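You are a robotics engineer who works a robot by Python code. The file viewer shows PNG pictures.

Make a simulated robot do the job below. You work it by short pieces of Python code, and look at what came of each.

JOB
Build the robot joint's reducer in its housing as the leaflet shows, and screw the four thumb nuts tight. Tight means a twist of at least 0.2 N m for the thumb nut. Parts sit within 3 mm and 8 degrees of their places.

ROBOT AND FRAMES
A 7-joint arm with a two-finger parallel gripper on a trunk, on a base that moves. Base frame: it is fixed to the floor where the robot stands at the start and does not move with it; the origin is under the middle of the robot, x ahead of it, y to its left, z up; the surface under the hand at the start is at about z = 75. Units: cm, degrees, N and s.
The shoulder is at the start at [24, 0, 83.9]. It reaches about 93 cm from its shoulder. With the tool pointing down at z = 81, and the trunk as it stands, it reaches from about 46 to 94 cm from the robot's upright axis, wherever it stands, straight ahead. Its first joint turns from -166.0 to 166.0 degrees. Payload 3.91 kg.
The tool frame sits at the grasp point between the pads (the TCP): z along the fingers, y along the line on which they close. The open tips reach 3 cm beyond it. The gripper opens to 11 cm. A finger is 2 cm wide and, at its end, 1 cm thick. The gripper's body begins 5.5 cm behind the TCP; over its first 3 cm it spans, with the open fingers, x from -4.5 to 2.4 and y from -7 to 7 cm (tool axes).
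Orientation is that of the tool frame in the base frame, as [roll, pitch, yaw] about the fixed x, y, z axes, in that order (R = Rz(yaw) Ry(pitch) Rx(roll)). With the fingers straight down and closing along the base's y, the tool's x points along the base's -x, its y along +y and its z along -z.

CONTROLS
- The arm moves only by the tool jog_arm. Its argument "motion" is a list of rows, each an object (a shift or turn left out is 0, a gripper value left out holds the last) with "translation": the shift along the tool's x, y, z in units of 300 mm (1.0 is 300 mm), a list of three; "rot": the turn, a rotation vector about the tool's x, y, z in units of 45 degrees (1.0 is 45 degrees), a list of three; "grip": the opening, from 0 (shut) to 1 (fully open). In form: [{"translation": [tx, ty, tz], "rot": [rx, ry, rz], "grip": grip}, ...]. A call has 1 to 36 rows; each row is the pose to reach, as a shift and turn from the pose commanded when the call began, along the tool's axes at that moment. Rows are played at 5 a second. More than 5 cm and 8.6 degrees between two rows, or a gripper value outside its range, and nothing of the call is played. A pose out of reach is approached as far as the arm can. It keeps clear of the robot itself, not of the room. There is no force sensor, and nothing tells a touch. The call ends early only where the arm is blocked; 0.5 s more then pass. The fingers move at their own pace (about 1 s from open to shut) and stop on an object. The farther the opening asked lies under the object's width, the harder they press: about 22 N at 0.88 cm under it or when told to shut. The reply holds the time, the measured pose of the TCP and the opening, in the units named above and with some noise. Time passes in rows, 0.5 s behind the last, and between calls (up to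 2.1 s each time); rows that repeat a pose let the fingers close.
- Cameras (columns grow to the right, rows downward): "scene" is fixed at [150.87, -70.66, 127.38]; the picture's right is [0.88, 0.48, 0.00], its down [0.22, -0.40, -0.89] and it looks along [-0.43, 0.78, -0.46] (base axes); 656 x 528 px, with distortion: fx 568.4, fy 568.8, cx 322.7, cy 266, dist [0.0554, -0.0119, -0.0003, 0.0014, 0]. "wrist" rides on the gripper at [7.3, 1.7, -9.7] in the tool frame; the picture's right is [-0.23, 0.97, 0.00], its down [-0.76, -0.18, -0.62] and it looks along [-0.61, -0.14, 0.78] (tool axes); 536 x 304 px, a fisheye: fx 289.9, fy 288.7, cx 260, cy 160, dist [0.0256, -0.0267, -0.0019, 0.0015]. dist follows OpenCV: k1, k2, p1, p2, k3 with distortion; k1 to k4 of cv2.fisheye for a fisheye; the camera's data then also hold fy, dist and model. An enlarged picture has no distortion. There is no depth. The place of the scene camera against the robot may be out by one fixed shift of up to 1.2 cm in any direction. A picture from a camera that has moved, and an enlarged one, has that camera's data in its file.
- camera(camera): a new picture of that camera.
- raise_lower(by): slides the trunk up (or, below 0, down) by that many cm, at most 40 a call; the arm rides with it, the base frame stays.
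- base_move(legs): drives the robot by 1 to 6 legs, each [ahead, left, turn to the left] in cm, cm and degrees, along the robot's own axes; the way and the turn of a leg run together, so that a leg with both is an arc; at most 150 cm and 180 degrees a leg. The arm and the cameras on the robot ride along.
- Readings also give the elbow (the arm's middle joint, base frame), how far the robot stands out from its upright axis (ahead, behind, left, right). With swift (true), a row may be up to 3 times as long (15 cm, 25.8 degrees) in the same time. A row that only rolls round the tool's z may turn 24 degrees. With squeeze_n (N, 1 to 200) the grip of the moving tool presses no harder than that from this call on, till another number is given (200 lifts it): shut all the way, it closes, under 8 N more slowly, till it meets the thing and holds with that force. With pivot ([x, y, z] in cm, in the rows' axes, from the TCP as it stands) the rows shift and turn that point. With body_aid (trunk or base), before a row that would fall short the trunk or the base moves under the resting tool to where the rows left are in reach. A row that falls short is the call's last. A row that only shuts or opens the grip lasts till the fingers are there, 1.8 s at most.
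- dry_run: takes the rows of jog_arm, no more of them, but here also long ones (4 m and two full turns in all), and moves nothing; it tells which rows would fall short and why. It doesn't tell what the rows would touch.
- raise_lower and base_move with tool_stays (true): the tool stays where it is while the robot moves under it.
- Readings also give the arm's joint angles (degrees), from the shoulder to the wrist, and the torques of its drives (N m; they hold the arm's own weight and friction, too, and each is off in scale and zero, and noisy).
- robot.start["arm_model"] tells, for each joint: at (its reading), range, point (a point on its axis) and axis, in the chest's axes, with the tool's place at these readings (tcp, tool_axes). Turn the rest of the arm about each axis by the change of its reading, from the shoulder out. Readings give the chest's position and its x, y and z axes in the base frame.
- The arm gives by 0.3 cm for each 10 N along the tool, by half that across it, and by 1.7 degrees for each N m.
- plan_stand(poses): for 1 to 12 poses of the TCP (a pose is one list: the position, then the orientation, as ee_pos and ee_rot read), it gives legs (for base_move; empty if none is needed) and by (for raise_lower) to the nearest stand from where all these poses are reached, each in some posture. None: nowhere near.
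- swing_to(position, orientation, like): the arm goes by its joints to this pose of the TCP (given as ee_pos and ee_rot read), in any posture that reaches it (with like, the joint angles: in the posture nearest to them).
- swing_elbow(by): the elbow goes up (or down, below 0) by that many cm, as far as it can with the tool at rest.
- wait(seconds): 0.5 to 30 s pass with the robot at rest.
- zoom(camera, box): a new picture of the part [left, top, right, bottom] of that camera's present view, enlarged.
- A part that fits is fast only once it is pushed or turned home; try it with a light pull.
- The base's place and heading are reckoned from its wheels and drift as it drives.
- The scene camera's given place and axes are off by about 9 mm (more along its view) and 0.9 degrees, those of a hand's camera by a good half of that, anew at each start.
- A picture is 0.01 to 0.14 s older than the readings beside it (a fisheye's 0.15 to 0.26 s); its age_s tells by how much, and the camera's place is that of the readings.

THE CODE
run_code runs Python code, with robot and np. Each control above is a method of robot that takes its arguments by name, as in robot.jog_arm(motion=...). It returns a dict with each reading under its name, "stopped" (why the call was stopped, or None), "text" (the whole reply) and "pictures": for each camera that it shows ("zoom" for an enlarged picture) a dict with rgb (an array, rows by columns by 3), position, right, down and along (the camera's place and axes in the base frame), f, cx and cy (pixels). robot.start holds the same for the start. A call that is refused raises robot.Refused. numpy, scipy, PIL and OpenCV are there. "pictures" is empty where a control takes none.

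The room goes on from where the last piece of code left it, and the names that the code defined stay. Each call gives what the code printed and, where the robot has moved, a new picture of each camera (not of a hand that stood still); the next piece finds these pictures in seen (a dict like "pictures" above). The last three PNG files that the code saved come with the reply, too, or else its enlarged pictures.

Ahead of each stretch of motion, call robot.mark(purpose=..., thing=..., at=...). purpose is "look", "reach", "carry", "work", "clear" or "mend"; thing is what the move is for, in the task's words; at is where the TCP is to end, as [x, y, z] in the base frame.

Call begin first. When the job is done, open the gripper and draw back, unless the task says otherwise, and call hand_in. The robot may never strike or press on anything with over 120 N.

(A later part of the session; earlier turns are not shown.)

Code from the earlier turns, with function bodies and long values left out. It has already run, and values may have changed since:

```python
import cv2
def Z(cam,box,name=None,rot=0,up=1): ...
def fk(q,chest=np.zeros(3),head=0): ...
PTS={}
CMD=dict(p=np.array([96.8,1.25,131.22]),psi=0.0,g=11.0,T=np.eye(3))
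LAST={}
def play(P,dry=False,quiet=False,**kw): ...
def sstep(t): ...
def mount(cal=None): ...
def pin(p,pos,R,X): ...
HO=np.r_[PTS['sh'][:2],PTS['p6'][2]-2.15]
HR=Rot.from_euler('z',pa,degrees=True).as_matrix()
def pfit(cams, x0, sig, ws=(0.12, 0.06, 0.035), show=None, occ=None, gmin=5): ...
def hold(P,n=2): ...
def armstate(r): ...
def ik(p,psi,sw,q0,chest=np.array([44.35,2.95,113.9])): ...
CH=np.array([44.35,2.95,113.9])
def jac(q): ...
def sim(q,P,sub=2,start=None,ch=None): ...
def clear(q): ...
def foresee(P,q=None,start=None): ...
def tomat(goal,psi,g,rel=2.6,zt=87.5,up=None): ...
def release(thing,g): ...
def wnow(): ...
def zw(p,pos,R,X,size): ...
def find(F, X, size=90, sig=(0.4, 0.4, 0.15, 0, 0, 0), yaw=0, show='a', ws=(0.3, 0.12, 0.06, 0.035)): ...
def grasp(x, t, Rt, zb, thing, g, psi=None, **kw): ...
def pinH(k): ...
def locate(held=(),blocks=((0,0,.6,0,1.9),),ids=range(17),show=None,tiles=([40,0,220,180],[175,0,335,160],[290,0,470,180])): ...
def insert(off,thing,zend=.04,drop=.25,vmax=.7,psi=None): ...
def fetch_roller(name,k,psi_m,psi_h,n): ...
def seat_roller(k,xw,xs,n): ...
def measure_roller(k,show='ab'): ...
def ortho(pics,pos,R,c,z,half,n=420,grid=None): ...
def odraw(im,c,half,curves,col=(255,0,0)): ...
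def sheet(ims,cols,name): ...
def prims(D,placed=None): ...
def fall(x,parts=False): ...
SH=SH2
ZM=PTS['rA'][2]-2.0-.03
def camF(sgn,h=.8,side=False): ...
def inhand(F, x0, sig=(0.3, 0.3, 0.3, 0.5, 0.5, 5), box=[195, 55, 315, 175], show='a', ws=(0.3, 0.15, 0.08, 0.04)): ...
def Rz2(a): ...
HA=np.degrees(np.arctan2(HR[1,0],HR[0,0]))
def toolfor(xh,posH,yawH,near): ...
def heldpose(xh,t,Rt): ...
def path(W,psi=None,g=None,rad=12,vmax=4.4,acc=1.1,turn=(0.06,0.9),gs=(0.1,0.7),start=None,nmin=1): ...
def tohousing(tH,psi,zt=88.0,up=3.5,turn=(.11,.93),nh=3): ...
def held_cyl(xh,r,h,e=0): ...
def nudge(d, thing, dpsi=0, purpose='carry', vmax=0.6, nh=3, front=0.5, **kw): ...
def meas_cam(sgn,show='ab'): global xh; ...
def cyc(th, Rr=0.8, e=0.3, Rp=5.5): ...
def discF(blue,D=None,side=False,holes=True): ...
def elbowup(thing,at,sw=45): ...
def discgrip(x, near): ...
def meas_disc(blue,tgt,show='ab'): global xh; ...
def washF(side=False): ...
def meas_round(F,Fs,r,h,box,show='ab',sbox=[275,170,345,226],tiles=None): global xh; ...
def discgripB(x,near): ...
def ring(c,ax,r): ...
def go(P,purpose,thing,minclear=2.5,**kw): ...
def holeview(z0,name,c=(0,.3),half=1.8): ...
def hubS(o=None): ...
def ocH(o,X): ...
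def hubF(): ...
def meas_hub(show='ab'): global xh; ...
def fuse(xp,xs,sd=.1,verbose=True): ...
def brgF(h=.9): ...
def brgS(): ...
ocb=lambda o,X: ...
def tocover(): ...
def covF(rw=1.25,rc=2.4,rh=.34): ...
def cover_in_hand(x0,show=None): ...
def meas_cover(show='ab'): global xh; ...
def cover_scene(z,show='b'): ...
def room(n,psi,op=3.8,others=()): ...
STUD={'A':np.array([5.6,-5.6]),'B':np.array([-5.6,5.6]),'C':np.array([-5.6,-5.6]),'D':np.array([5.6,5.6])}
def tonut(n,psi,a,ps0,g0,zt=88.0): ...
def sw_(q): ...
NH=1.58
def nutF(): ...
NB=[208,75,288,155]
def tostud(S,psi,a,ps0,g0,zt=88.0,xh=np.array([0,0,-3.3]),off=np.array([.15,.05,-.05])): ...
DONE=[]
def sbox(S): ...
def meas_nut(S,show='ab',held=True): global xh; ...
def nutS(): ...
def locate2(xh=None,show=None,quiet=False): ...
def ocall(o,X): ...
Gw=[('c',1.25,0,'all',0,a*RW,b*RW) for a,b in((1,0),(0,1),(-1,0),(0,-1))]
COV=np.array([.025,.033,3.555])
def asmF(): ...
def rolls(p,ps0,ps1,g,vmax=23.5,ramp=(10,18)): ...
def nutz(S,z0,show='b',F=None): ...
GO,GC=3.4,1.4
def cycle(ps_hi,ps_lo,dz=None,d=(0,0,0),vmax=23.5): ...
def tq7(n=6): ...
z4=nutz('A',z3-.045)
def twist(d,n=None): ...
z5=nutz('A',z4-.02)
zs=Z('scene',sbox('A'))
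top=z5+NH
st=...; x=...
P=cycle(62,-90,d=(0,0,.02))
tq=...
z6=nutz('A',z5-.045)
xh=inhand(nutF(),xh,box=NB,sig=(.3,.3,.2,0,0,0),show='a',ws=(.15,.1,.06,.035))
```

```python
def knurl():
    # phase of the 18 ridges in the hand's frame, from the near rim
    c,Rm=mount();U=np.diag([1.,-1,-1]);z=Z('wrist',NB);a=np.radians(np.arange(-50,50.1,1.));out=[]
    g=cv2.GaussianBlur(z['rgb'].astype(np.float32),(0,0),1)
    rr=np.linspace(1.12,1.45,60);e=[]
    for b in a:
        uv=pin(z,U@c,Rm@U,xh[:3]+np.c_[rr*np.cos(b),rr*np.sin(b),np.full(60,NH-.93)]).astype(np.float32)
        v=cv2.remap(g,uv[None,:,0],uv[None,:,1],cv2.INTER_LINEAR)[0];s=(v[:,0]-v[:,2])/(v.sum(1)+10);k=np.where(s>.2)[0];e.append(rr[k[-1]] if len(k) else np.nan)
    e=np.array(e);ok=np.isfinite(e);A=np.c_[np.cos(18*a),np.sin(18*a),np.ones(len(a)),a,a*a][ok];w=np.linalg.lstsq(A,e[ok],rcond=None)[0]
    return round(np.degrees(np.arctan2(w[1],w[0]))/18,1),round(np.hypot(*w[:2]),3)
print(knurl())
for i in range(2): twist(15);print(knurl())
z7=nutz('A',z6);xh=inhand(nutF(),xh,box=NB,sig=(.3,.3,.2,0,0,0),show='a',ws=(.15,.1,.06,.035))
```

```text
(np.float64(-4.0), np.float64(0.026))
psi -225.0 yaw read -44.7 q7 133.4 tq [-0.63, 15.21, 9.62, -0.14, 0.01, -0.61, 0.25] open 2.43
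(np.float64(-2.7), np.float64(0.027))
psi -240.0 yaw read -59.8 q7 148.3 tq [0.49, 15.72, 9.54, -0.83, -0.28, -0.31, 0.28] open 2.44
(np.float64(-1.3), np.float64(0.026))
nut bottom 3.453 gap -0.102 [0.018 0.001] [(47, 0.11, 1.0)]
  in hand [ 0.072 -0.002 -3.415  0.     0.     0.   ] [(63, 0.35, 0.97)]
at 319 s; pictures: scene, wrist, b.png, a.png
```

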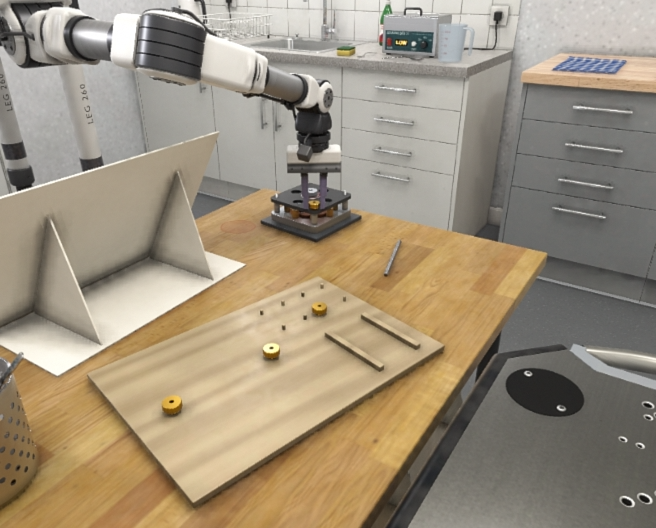

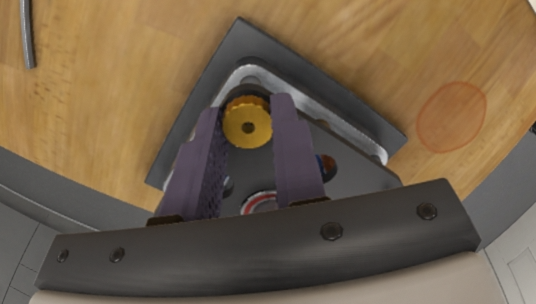

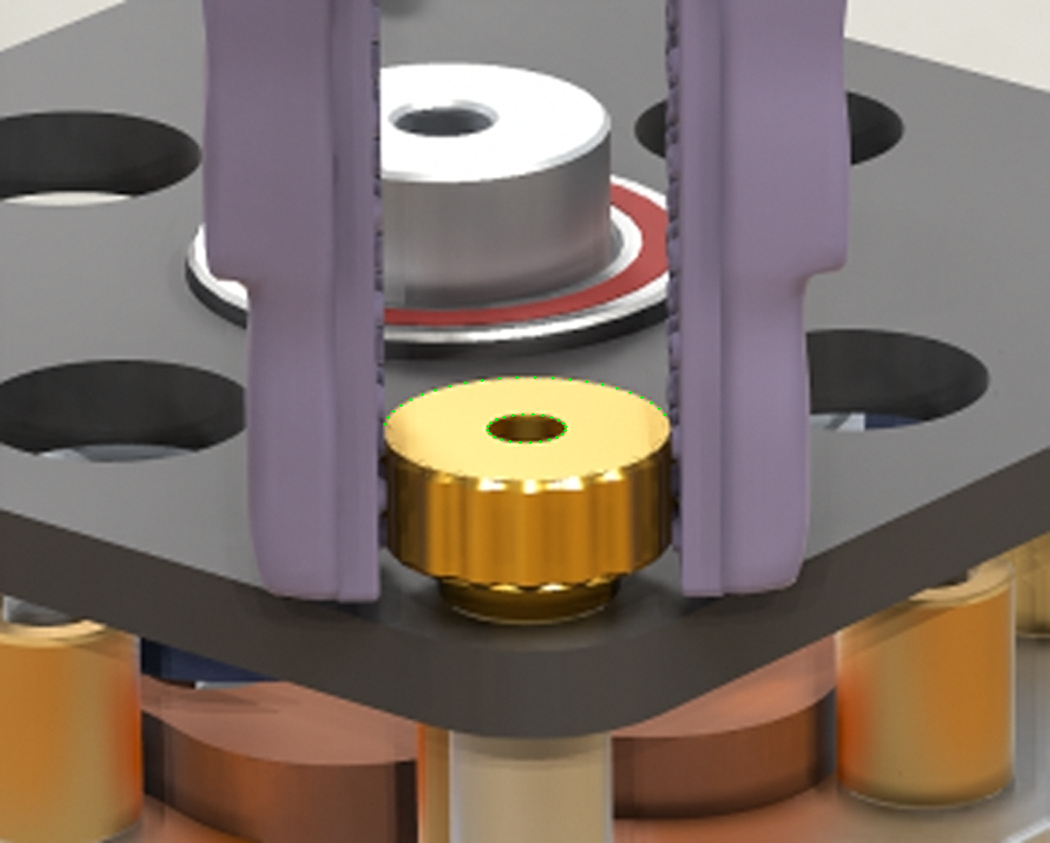

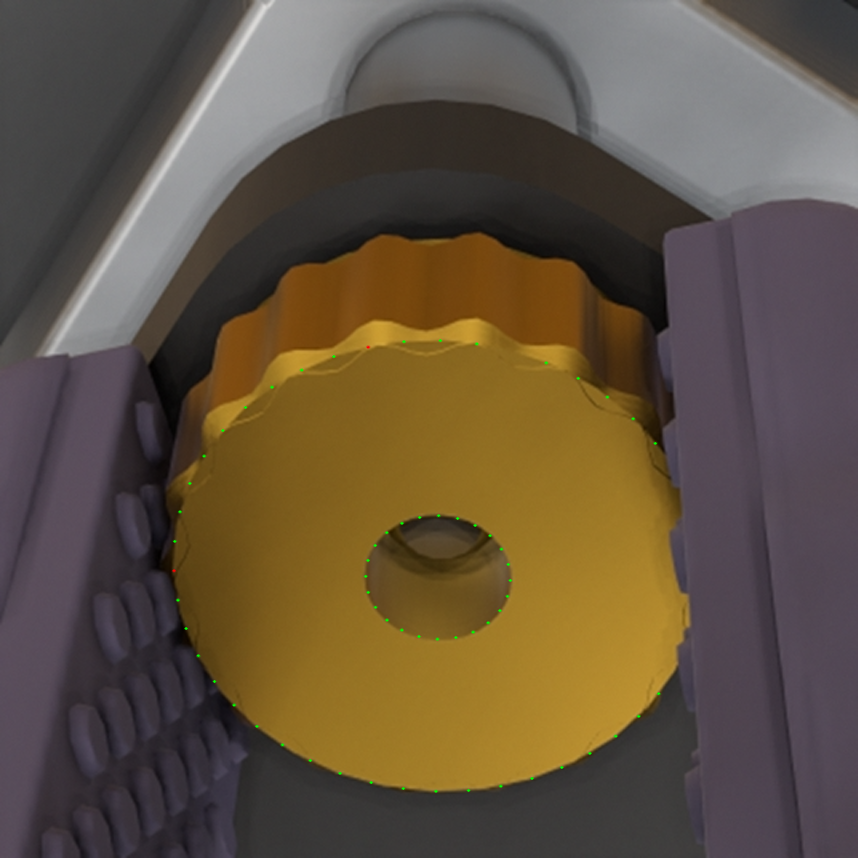

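```python
p=CMD['p'].copy();ps=CMD['psi']
P=[(p,ps,GO)]+rolls(p,ps,-120,GO)+[(p,-120,GC),(p,-120,GC)]
go(P,'work','thumb nut');xh=inhand(nutF(),xh,box=NB,sig=(.3,.3,.2,0,0,0),show='-',ws=(.15,.1,.06,.035));print(knurl())
for i in range(3):
    tq=twist(15);print(knurl())
    if tq>.45: break
z8=nutz('A',z6);xh=inhand(nutF(),xh,box=NB,sig=(.3,.3,.2,0,0,0),show='a',ws=(.15,.1,.06,.035))
```

```text
t 322.6 rows 10 stopped None cmd [94.258 31.083 84.603] -120.0 ee [94.38, 30.98, 84.84] [179.7, 0.1, 59.8] open 2.44
   q [13.8, 93.6, -110.3, 103.0, -91.2, 69.7, 28.9] elbow [89.98, -2.5, 118.15] tq [0.03, 14.72, 9.7, 0.56, 0.3, -0.49, 0.08] chest [44.31, 3.01, 116.93]
   clear 8.2 foreseen (np.float64(7.8), np.float64(8.1), 75)
  in hand [-0.088 -0.005 -3.437  0.     0.     0.   ] [(53, 0.56, 0.7)]
(np.float64(-0.8), np.float64(0.021))
psi -135.0 yaw read 45.3 q7 43.3 tq [0.19, 15.34, 8.3, 0.78, 0.29, -0.14, 0.09] open 2.49
(np.float64(7.8), np.float64(0.018))
psi -150.0 yaw read 30.3 q7 58.1 tq [-0.44, 14.13, 9.33, 1.11, 0.42, -0.74, 0.32] open 2.4
(np.float64(4.7), np.float64(0.023))
psi -165.0 yaw read 15.3 q7 73.4 tq [-0.39, 13.5, 7.95, 1.45, 0.48, -0.61, 0.2] open 2.48
(np.float64(-0.8), np.float64(0.021))
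nut bottom 3.456 gap -0.099 [0.002 0.001] [(6, 0.34, 0.83)]
  in hand [-0.117 -0.005 -3.358  0.     0.     0.   ] [(59, 0.42, 0.86)]
at 325 s; pictures: scene, wrist, b.png, a.png
```

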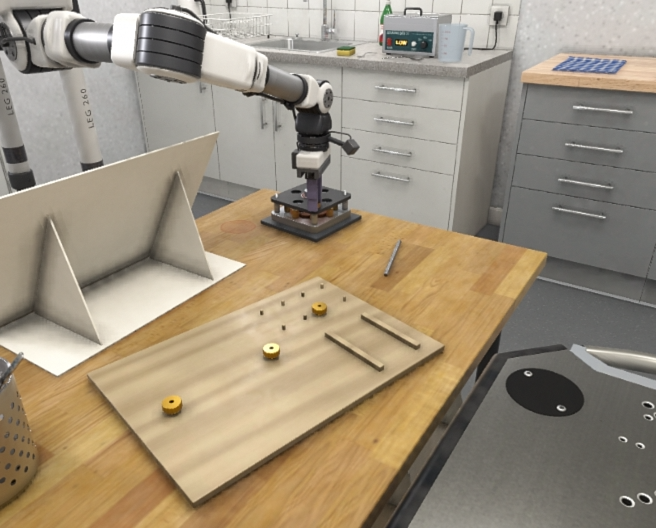

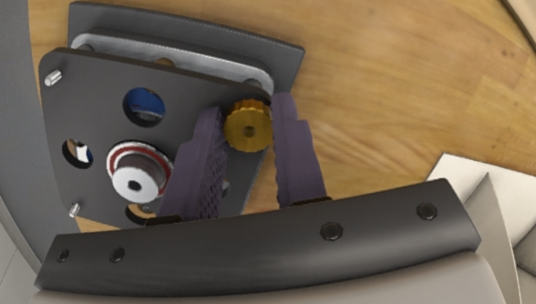

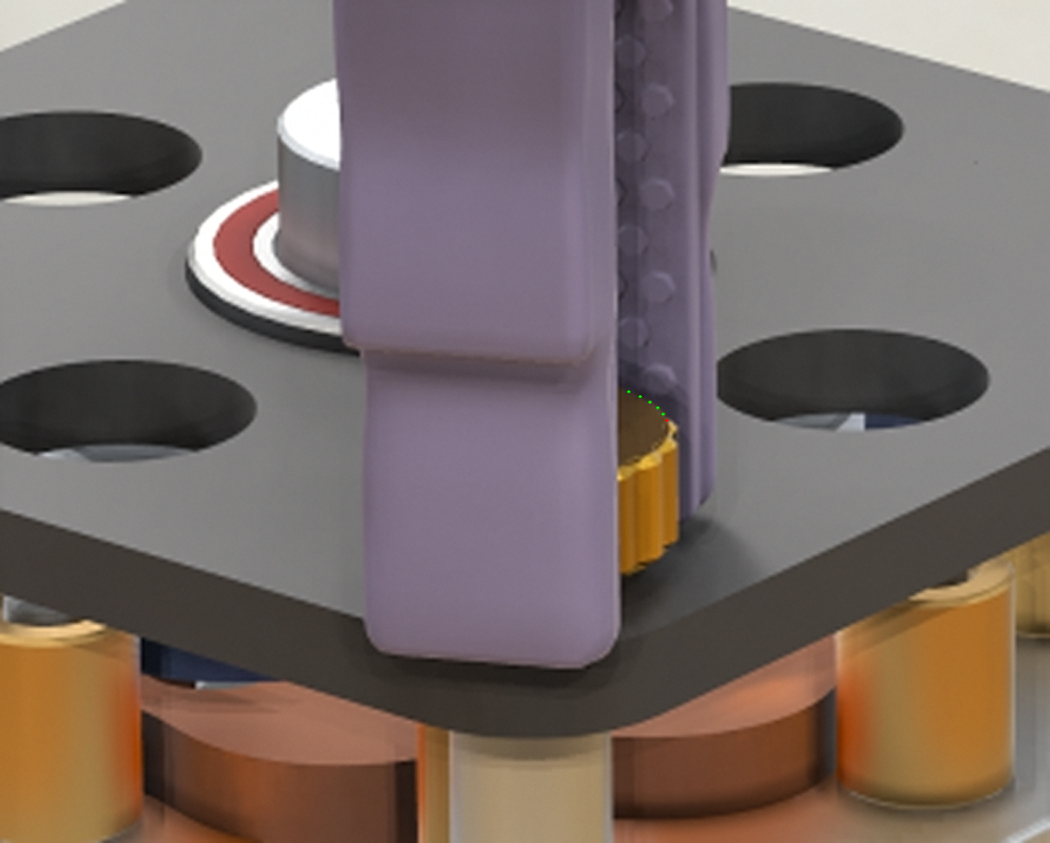

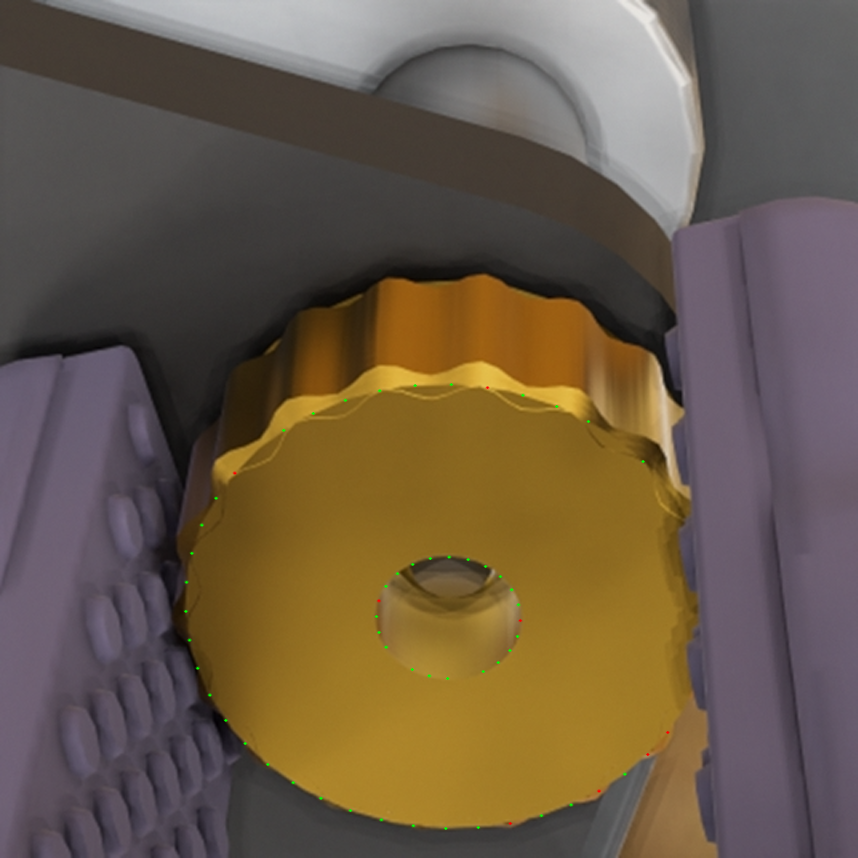

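```python
DONE.append('A');NZ={'A':z7}
release('thumb nut',3.8)
P=tonut('n3',-88,CMD['p'].copy(),CMD['psi'],CMD['g']);print(len(P),[(r[0].round(2).tolist(),round(r[1])) for r in P[:4]])
go(P,'reach','thumb nut')
x,t,Rt,st=find(nutF(),np.r_[PTS['n3'][:2],ZM],size=80,sig=(.4,.4,.1,0,0,0),ws=(.3,.12,.06,.035),show='a')
def plan_stud(S,psi,q,a,ps,turn=314):
    P=tostud(S,psi,a,ps,1.4);f=foresee(P,q,(a,ps));q=sim(q,P,start=(a,ps))[-1];a=P[-1][0]-[0,0,1.2]
    P2=rolls(a,psi,psi-turn,1.4);f2=foresee(P2,q,(a,psi));return len(P),f[0],f[2],f[3][6],'turn',f2[0],f2[2],f2[3][6]
CH[:]=LAST['chest position'];q0=np.array(LAST['joint angles'],float);print('now',sw_(q0))
for sw in (None,70,66,62):
    q=q0 if sw is None else ik(fk(q0,CH)[0],CMD['psi'],sw,q0,CH)[0]
    print(sw,plan_stud('B',78,q,CMD['p'],CMD['psi']))
```

```text
16 [([94.26, 31.08, 85.11], -165), ([94.26, 31.08, 86.65], -162), ([95.07, 29.7, 88.3], -157), ([96.87, 26.61, 88.12], -150)]
t 329.0 rows 16 stopped None cmd [111.613   1.403  81.619] -88.0 ee [111.88, 1.65, 81.53] [179.9, -0.1, 91.9] open 3.87
   q [40.1, 89.8, -110.9, 81.2, -87.0, 69.3, -51.2] elbow [83.85, -17.8, 114.69] tq [1.07, 18.65, 8.52, 0.1, -0.03, -0.05, 0.11] chest [44.18, 2.86, 116.06]
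   clear 6.3 foreseen (np.float64(6.2), np.float64(6.2), 74)
  found [111.696   1.553  76.052   0.      0.      0.   ] [(67, 0.33, 0.93)] vs map [ 0.083  0.149 -0.017] tool [111.852   1.553  81.688] tool-cmd [0.239 0.149 0.069]
now 74
None (30, np.float64(6.5), 80, np.float64(-155.0), 'turn', np.float64(6.7), 84, np.float64(159.0))
70 (30, np.float64(7.9), 78, np.float64(-155.0), 'turn', np.float64(9.1), 76, np.float64(159.0))
66 (30, np.float64(9.2), 75, np.float64(-155.0), 'turn', np.float64(9.8), 67, np.float64(158.0))
62 (30, np.float64(10.4), 73, np.float64(-155.0), 'turn', np.float64(10.5), 59, np.float64(157.0))
at 329 s; pictures: scene, wrist, a.png
```

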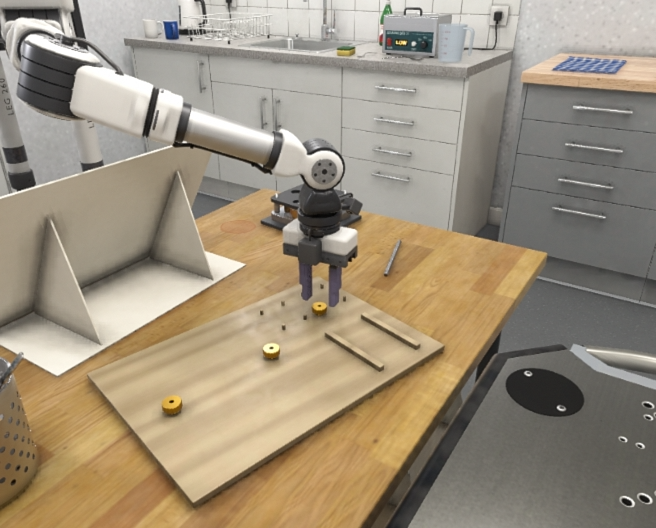

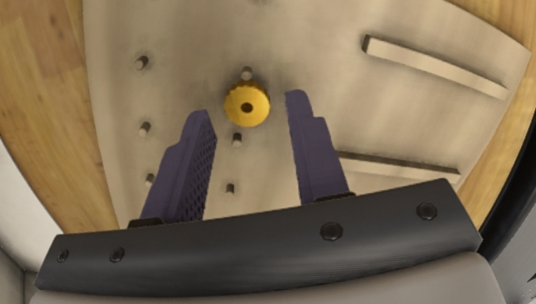

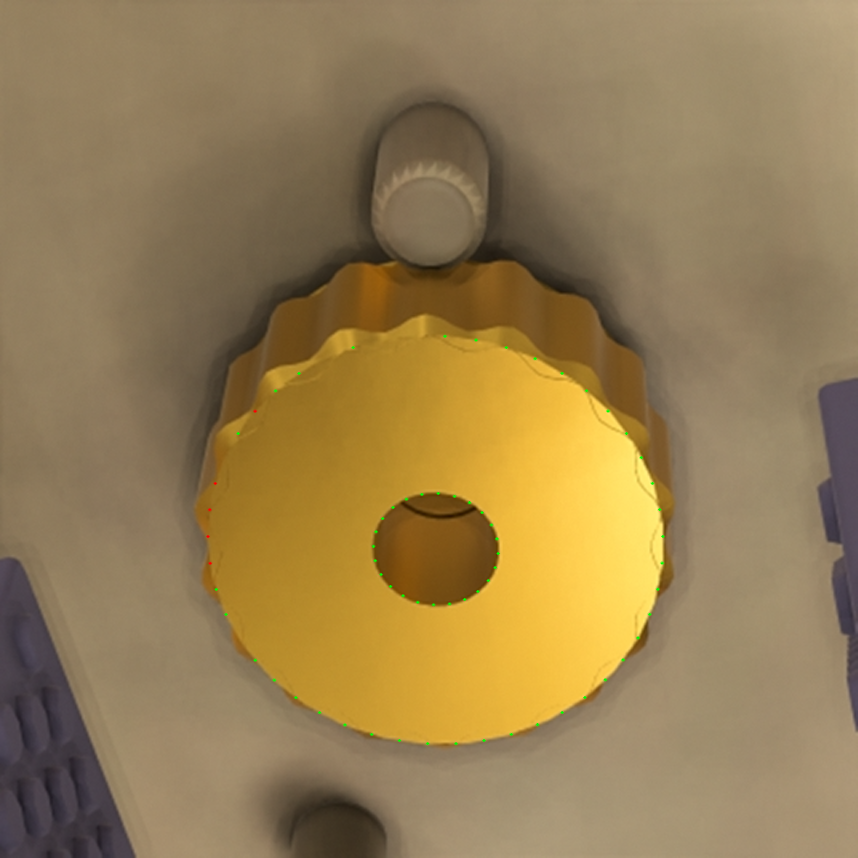

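```python
grasp(x,t,Rt,3.42,'thumb nut',GC)
xh=inhand(nutF(),np.array([0,0,-3.4,0,0,0.]),box=NB,sig=(.3,.3,.1,0,0,0),show='a',ws=(.2,.1,.06,.035))
assert 2.3<LAST['opening']<2.6 and np.hypot(*xh[:2])<.2
def tostud(S,psi,a,ps0,g0,zt=88.0,xh=np.array([0,0,-3.4]),off=np.array([.11,-.08,-.05]),zb=4.7):
    th=psi+180-HA;goal=HO+HR@(np.r_[STUD[S],zb]-Rz2(th)@xh[:3])-off;W=[np.r_[a[:2],zt-2]]+([[101,19,zt]] if a[1]<-10 else [np.r_[a[:2]*.45+goal[:2]*.55,zt+.5]])+[np.r_[goal[:2],zt+.5],goal]
    return hold(path(W,psi=psi,g=g0,rad=[3.2,12,1.8],start=(a,ps0,g0),turn=(.08,.92)),3)
P=tostud('B',78,CMD['p'].copy(),CMD['psi'],CMD['g'],xh=xh,zb=4.85);print([(HR.T@(r[0]-HO)).round(1).tolist() for r in P[-14:-3]])
go(P,'carry','thumb nut')
f=meas_nut('B')
```

```text
t 330.9 rows 6 stopped None cmd [111.449   1.409  79.403] -88.0 ee [111.62, 1.39, 79.4] [179.9, -0.1, 91.9] open 2.48
   q [39.9, 88.1, -112.2, 80.5, -88.3, 67.7, -51.2] elbow [84.08, -17.6, 113.5] tq [0.72, 18.29, 8.29, -0.33, -0.03, 0.0, 0.03] chest [44.17, 2.85, 116.06]
   clear 5.2 foreseen (np.float64(5.1), np.float64(5.1), 74)
  in hand [ 0.05   0.015 -3.391  0.     0.     0.   ] [(59, 0.41, 0.97)]
[[7.8, -9.2, 10.5], [5.9, -7.2, 10.5], [4.1, -5.1, 10.6], [2.2, -3.1, 10.6], [0.4, -1.1, 10.6], [-1.4, 0.9, 10.6], [-3.3, 3.0, 10.6], [-4.9, 4.8, 10.6], [-5.7, 5.7, 9.7], [-5.7, 5.7, 8.6], [-5.7, 5.7, 8.3]]
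t 336.6 rows 28 stopped None cmd [85.278 44.162 86.163] 78.0 ee [85.44, 44.12, 86.03] [179.9, 0.0, -102.1] open 2.48
   q [-5.1, 91.2, -104.9, 97.9, -90.8, 75.1, -155.0] elbow [89.71, 9.37, 116.1] tq [1.11, 17.37, 9.15, 0.38, 0.01, 0.01, 0.15] chest [44.17, 2.86, 116.06]
   clear 8.4 foreseen (np.float64(5.4), np.float64(8.4), 80)
  in hand [ 0.066 -0.008 -3.359  0.     0.     0.   ] [(63, 0.38, 0.78)]
  cover fit 209 of 256 tool in H [-5.475  5.763  8.075] [179.907   0.012 -91.414] vs readings [ 0.068  0.034 -0.002] vs cmd [ 0.268  0.005 -0.217]
nut from stud, by wrist [0.11  0.098 4.716 0.015 0.093 0.   ]
scene minus wrist [0.013 0.021] [(33, 0.31, 0.79)]
fused, from stud [0.116 0.108 4.696]
at 337 s; pictures: scene, wrist, a.png, b.png
```

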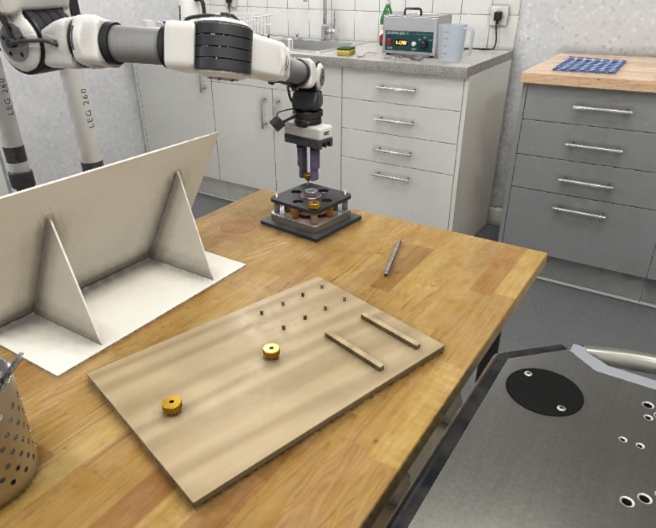

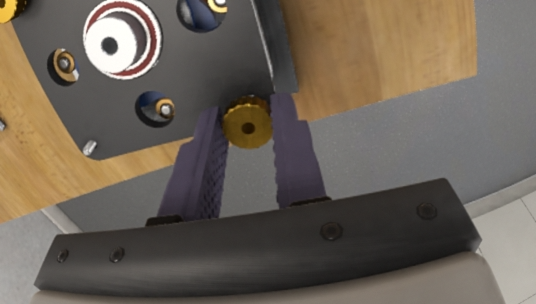

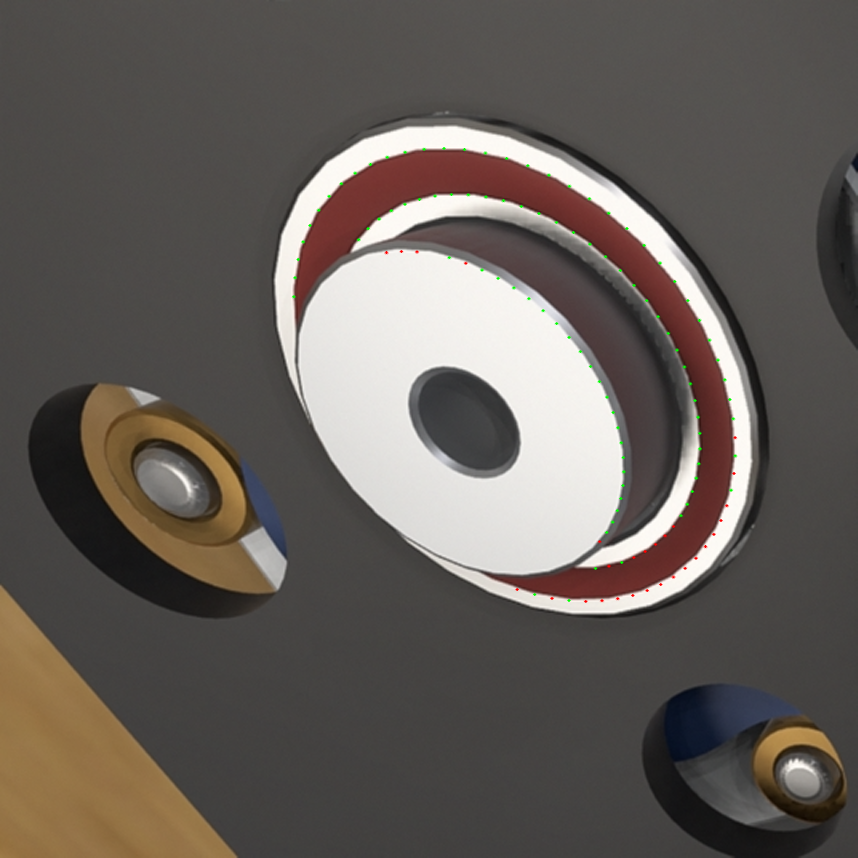

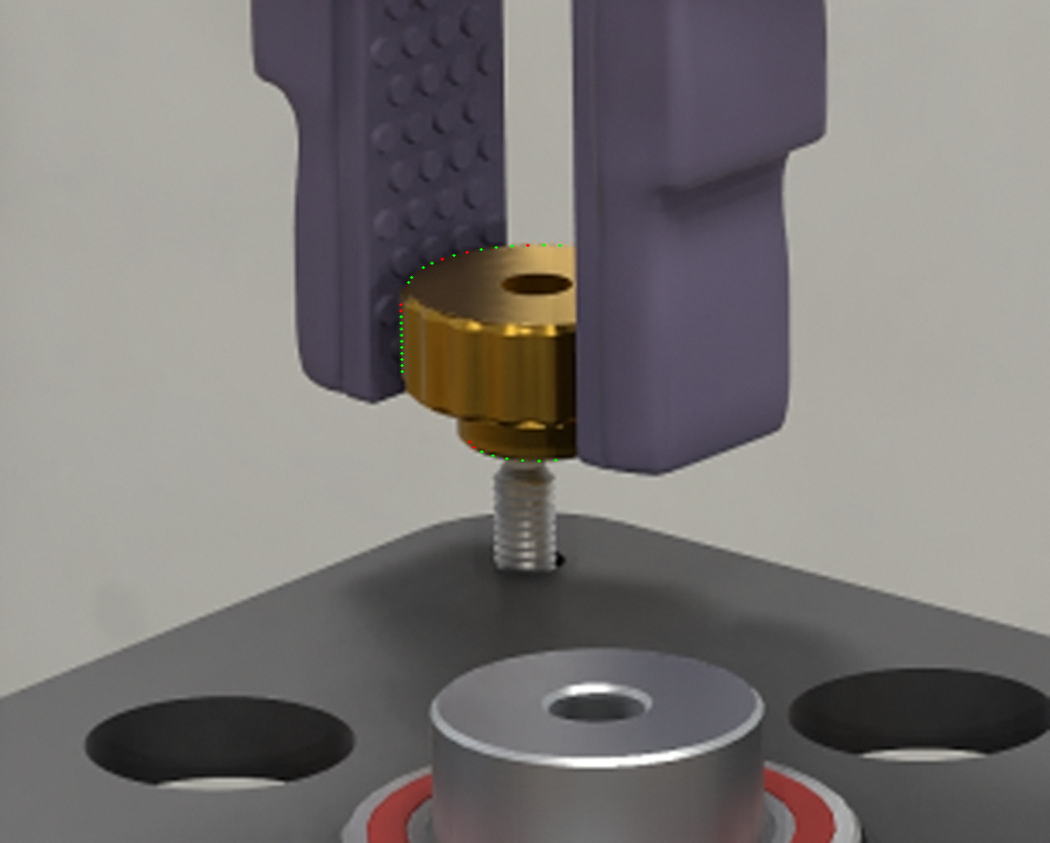

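```python
nudge([-f[0]*.85,-f[1]*.85,-(f[2]-3.84)],'thumb nut',vmax=.16,front=.28)
f=meas_nut('B','-b');nutz('B',3.85,'-')
```

```text
t 338.7 rows 10 stopped None cmd [85.164 44.09  85.306] 78.0 ee [85.5, 44.01, 85.23] [179.9, 0.0, -102.1] open 2.48
   q [-5.1, 90.6, -105.6, 98.0, -91.5, 74.5, -154.8] elbow [90.15, 9.34, 115.78] tq [0.59, 16.58, 9.02, 0.73, 0.18, -0.06, 0.08] chest [44.18, 2.86, 116.05]
   clear 8.0 foreseen (np.float64(8.0), np.float64(8.0), 79)
  in hand [ 0.053 -0.006 -3.389  0.     0.     0.   ] [(61, 0.49, 0.85)]
  cover fit 214 of 254 tool in H [-5.565  5.6    7.284] [179.852   0.059 -91.413] vs readings [ 0.07  -0.141 -0.007] vs cmd [ 0.262 -0.066 -0.151]
nut from stud, by wrist [ 0.019 -0.048  3.895  0.063  0.146  0.   ]
scene minus wrist [0.034 0.039] [(32, 0.33, 0.81)]
fused, from stud [ 0.032 -0.023  3.856]
nut bottom 3.849 gap 0.294 [0.016 0.001] [(28, 0.31, 0.93)]
at 339 s; pictures: scene, wrist, b.png
```

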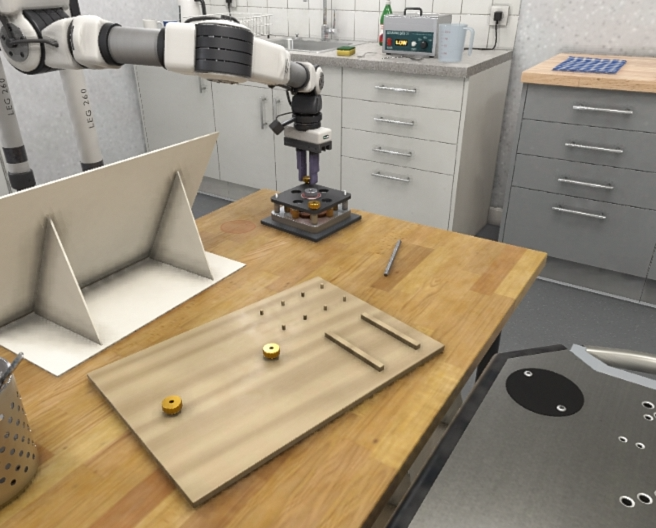

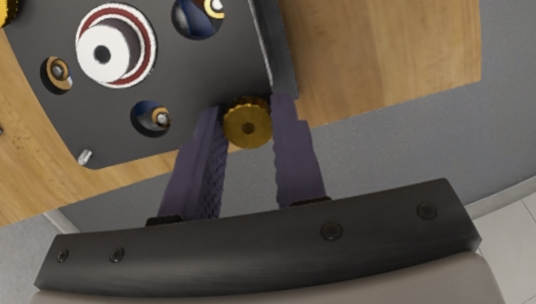

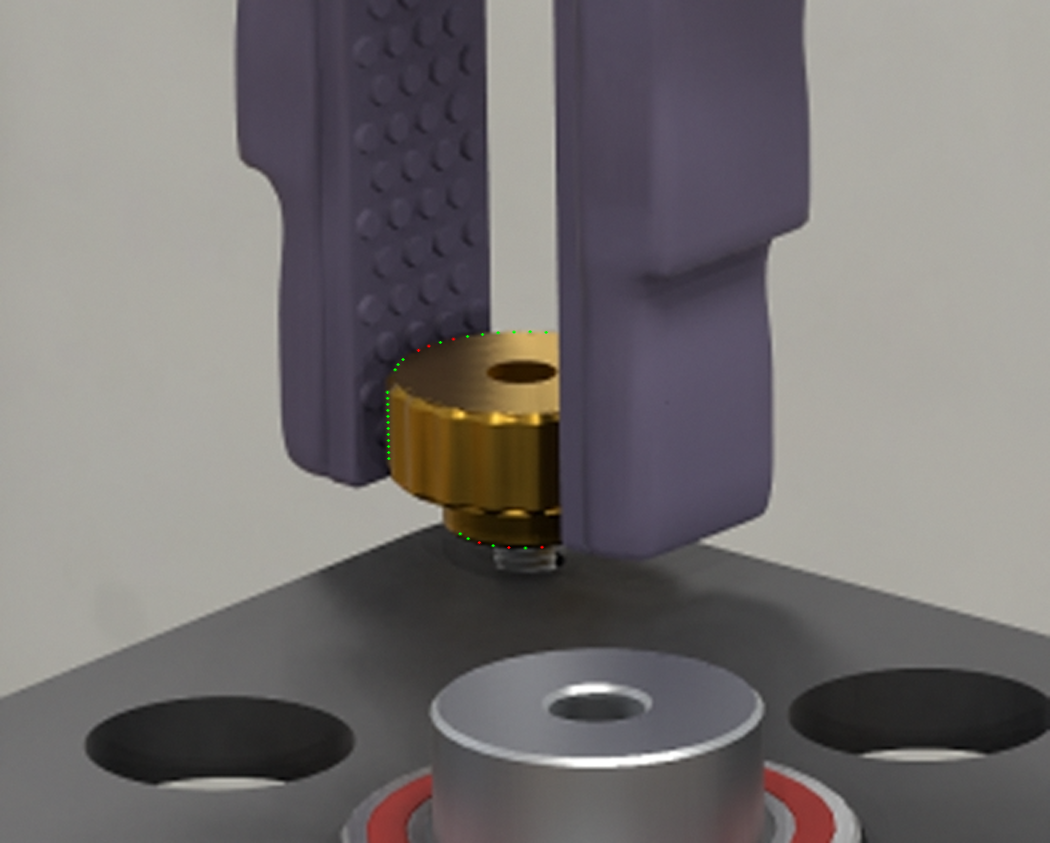

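```python
def first(ps_lo,dz=.13,d=(0,0)):
    p=CMD['p']+HR@np.r_[d,-dz];return [(p,CMD['psi']-6,GC)]+rolls(p,CMD['psi']-6,ps_lo,GC,ramp=(15,))
go(hold(first(-233,d=(-.01,.01)),1),'work','thumb nut')
z1=nutz('B',3.77);xh=inhand(nutF(),xh,box=NB,sig=(.3,.3,.2,0,0,0),show='-',ws=(.15,.1,.06,.035))
```

```text
t 342.1 rows 16 stopped None cmd [85.156 44.101 85.176] -233.0 ee [85.34, 44.05, 85.07] [179.8, 0.0, -53.2] open 2.48
   q [-3.4, 82.6, -98.9, 97.9, -98.6, 82.3, 155.6] elbow [89.66, 8.58, 111.1] tq [-0.82, 16.56, 10.93, 2.15, 0.28, -0.59, 0.11] chest [44.33, 2.99, 116.27]
   clear 3.9 foreseen (np.float64(5.2), np.float64(5.2), 87)
nut bottom 3.762 gap 0.207 [0.013 0.002] [(44, 0.16, 1.0)]
  in hand [ 0.046 -0.006 -3.392  0.     0.     0.   ] [(59, 0.33, 0.98)]
at 342 s; pictures: scene, wrist, b.png
```

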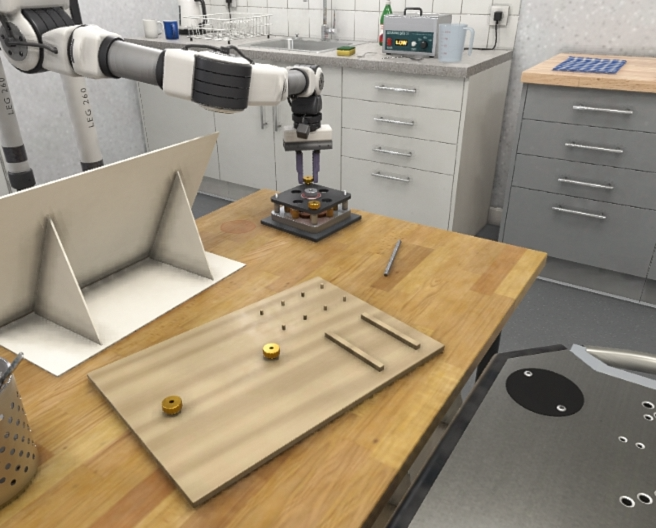

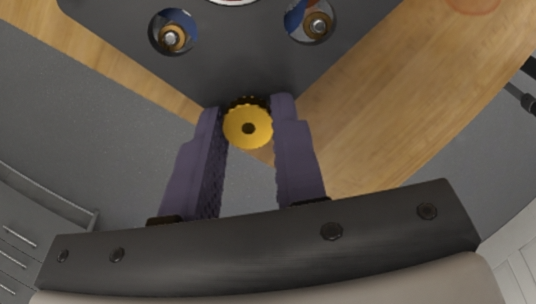

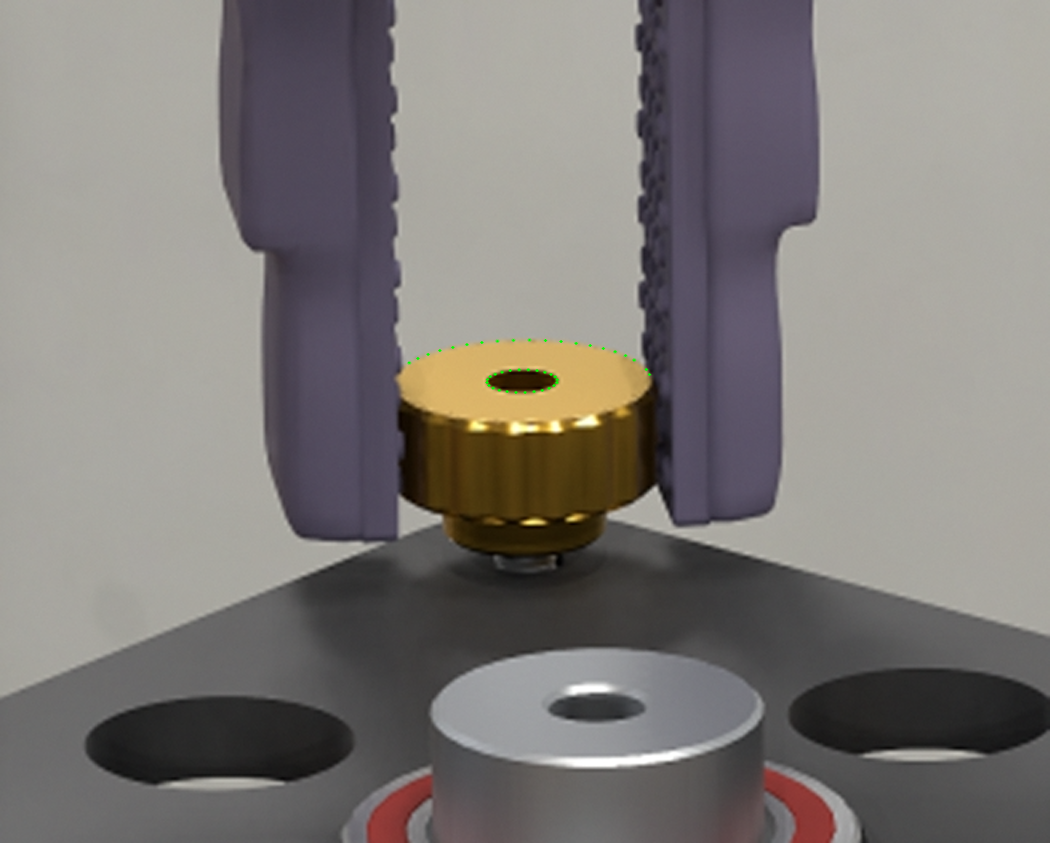

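```python
def back(ps_hi,d=(0,0,0)):
    p=CMD['p'].copy();ps=CMD['psi'];P=[(p,ps,GO)];p=p+HR@np.array(d,float)
    return P+[(p,ps+8,GO)]+rolls(p,ps+8,ps_hi,GO,ramp=(17,))
def fwd(ps_lo,dz=None):
    p=CMD['p'].copy();ps=CMD['psi'];p2=p-[0,0,(ps-ps_lo)/3600 if dz is None else dz]
    return [(p,ps,GC),(p2,ps-8,GC)]+rolls(p2,ps-8,ps_lo,GC,ramp=(17,))
go(back(79),'work','thumb nut');q0=np.array(LAST['joint angles'],float);print(sw_(q0))
for sw in (78,77,76,75):
    q=ik(fk(q0,CH)[0],CMD['psi'],sw,q0,CH)[0];print(sw,round(fk(q,CH)[2][3][2]-fk(q0,CH)[2][3][2],1),foresee(fwd(-233),q))
xh=inhand(nutF(),xh,box=NB,sig=(.3,.3,.2,0,0,0),show='a',ws=(.2,.1,.06,.035))
```

```text
t 346.4 rows 16 stopped None cmd [85.156 44.101 85.176] 79.0 ee [85.25, 44.21, 85.14] [179.9, 0.0, -100.6] open 3.38
   q [-5.1, 90.3, -105.3, 97.9, -91.7, 74.7, -156.1] elbow [89.98, 9.48, 115.37] tq [0.77, 16.47, 8.79, 0.47, 0.07, 0.07, 0.13] chest [44.3, 2.99, 116.11]
   clear 8.1 foreseen (np.float64(4.2), np.float64(8.0), 80)
80
78 0.7 (np.float64(7.3), np.float64(7.3), 82, array([  -5.,   89., -104.,   98.,  -93.,   76.,  156.]))
77 1.1 (np.float64(8.6), np.float64(8.6), 78, array([  -5.,   91., -106.,   98.,  -91.,   74.,  156.]))
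76 1.5 (np.float64(9.2), np.float64(9.8), 74, array([  -6.,   94., -109.,   98.,  -88.,   71.,  156.]))
75 1.9 (np.float64(9.5), np.float64(11.0), 70, array([  -7.,   97., -112.,   98.,  -86.,   68.,  156.]))
  in hand [ 0.064  0.049 -3.479  0.     0.     0.   ] [(67, 0.57, 0.73)]
at 346 s; pictures: scene, wrist, a.png
```

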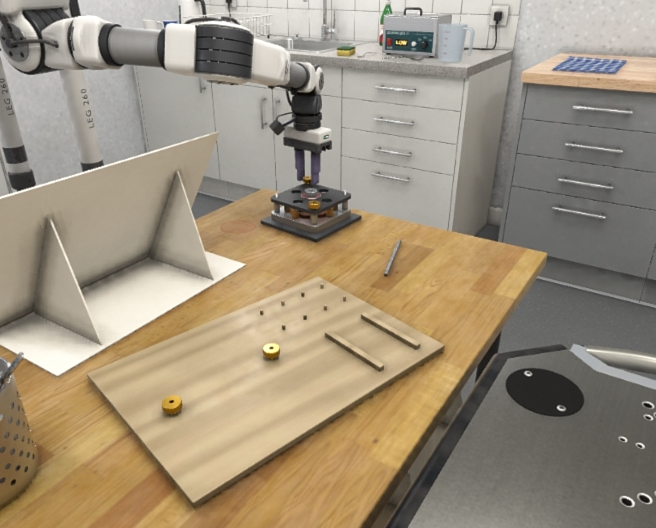

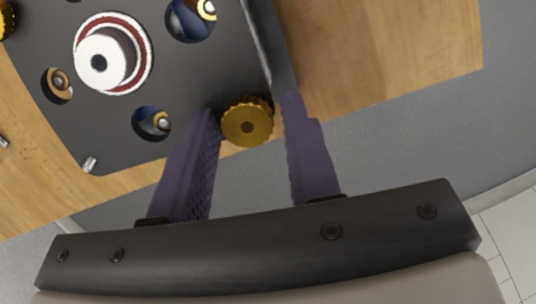

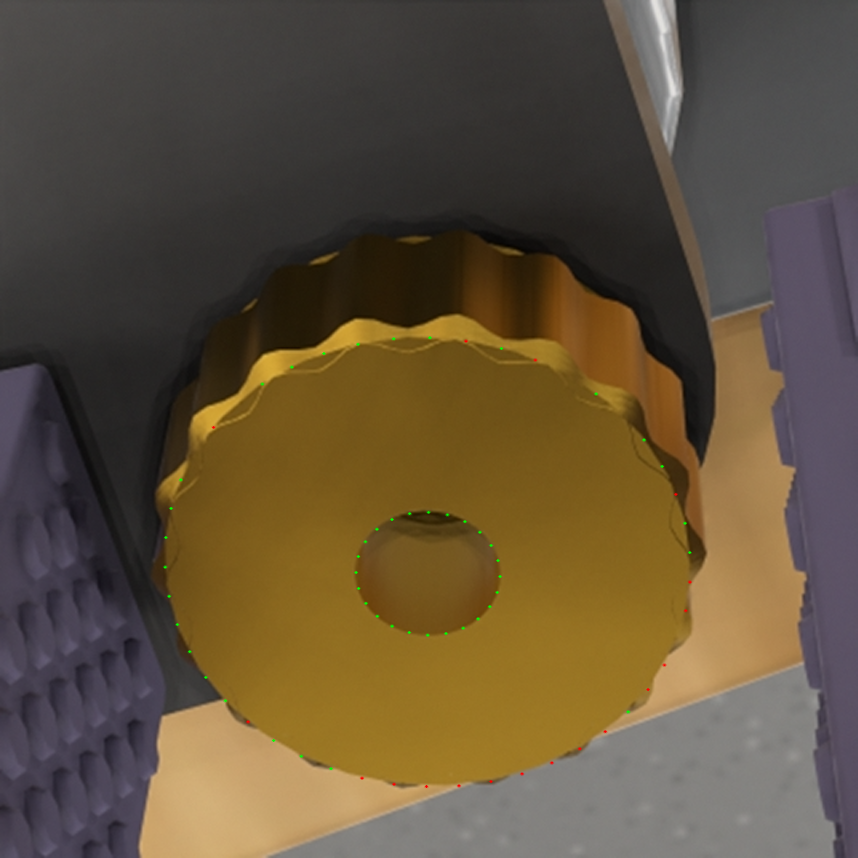

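```python
robot.mark(purpose='work',thing='thumb nut',at=CMD['p'].round(1).tolist());r=robot.swing_elbow(by=1.6);LAST.update(r);print(r['ee_pos'],r['ee_rot'],r['elbow'],r['joint angles'],sw_(r['joint angles']),r['stopped'])
xh=inhand(nutF(),xh,box=NB,sig=(.3,.3,.2,0,0,0),show='-',ws=(.2,.1,.06,.035));assert np.hypot(*xh[:2])<.25
go(hold(fwd(-233),1),'work','thumb nut',minclear=5)
z2=nutz('B',z1-.087);xh=inhand(nutF(),xh,box=NB,sig=(.3,.3,.2,0,0,0),show='-',ws=(.15,.1,.06,.035))
```

```text
[85.24, 44.2, 85.14] [179.8, 0.0, -100.9] [89.98, 9.48, 115.37] [-5.1, 90.3, -105.3, 97.9, -91.8, 74.7, -155.9] 80 None
  in hand [ 0.117  0.112 -3.47   0.     0.     0.   ] [(67, 0.48, 0.88)]
(np.float64(4.9), np.float64(4.9), 88, array([  -4.,   84., -100.,   98.,  -97.,   81.,  156.])) every row is in reach
Traceback (most recent call last):
  File "code143", line 3, in <module>
    go(hold(fwd(-233),1),'work','thumb nut',minclear=5)
    ~~^^^^^^^^^^^^^^^^^^^^^^^^^^^^^^^^^^^^^^^^^^^^^^^^^
  File "code73", line 4, in go
    CH[:]=LAST['chest position'];return _go(P,purpose,thing,minclear,**kw)
                                        ~~~^^^^^^^^^^^^^^^^^^^^^^^^^^^^^^^
  File "code30", line 6, in go
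    if f[0]<minclear or 'every row' not in d: print(f,d);raise RuntimeError('not safe')
                                                         ^^^^^^^^^^^^^^^^^^^^^^^^^^^^^^
RuntimeError: not safe
at 347 s; pictures: scene, wrist, 1021_zoom.png
```

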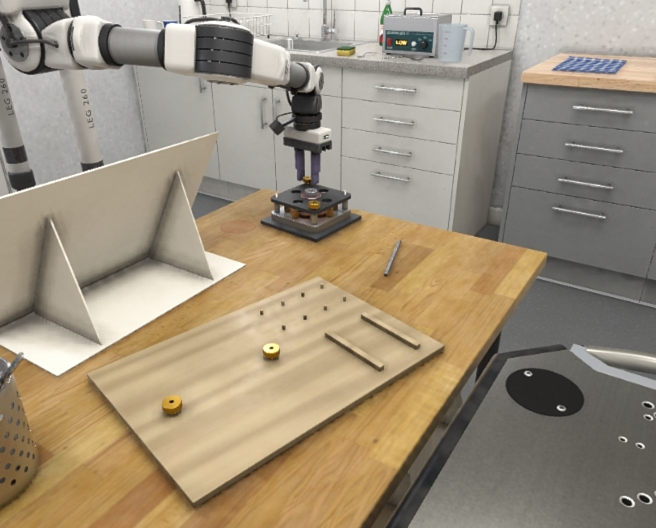

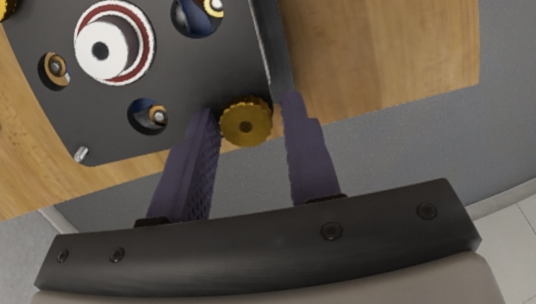

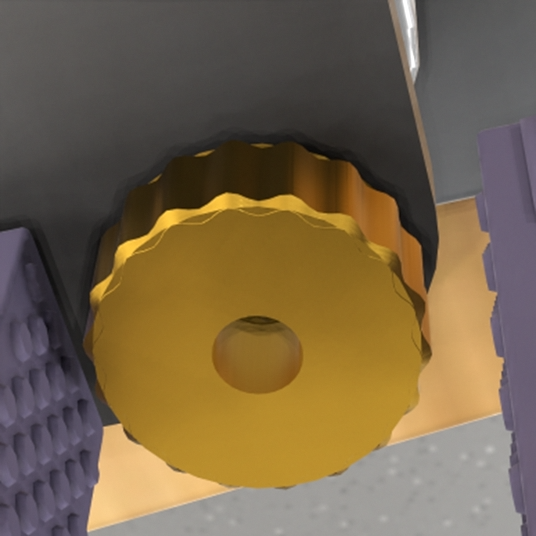

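```python
print(r['text'])
```

```text
time_s: 346.9
ee_pos: [85.24, 44.2, 85.14]
ee_rot: [179.8, 0.0, -100.9]
opening: 3.38
joint angles: [-5.1, 90.3, -105.3, 97.9, -91.8, 74.7, -155.9]
joint torques: [0.96, 16.3, 9.04, 0.77, 0.03, -0.02, 0.11]
elbow: [89.98, 9.48, 115.37]
trunk travel left (down, up): [-67.5, 0.7]
robot x, y, heading: [30.21, 2.85, -0.2]
stands out: [65.3, 34.0, 45.9, 34.0]
chest position: [44.3, 2.99, 116.11]
chest axes: [[1.0, -0.0003, 0.0], [0.0003, 1.0, 0.0], [0.0, 0.0, 1.0]]
at 347 s; pictures: none, as the robot has not moved
```

```python
q0=np.array(LAST['joint angles'],float);print(ik(fk(q0,CH)[0],CMD['psi'],74,q0,CH)[0])
r=robot.swing_elbow(by=2.6);LAST.update(r);print(r['ee_pos'],r['ee_rot'],r['elbow'],r['joint angles'],sw_(r['joint angles']),r['stopped'])
xh=inhand(nutF(),xh,box=NB,sig=(.3,.3,.2,0,0,0),show='-',ws=(.2,.1,.06,.035));CH[:]=LAST['chest position'];print(foresee(fwd(-233)))
```

```text
[  -6.403   94.327 -109.024   97.875  -88.171   70.593 -155.761]
[85.28, 44.19, 85.12] [179.7, 0.1, -101.0] [89.72, 10.96, 119.43] [-7.6, 97.0, -112.3, 97.8, -85.5, 67.0, -156.0] 70 None
  in hand [ 0.143  0.188 -3.48   0.     0.     0.   ] [(67, 0.38, 0.9)]
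(np.float64(11.0), np.float64(16.3), 50, array([ -15.,  110., -127.,   98.,  -71.,   52.,  153.]))
at 348 s; pictures: scene, wrist, 1025_zoom.png
```

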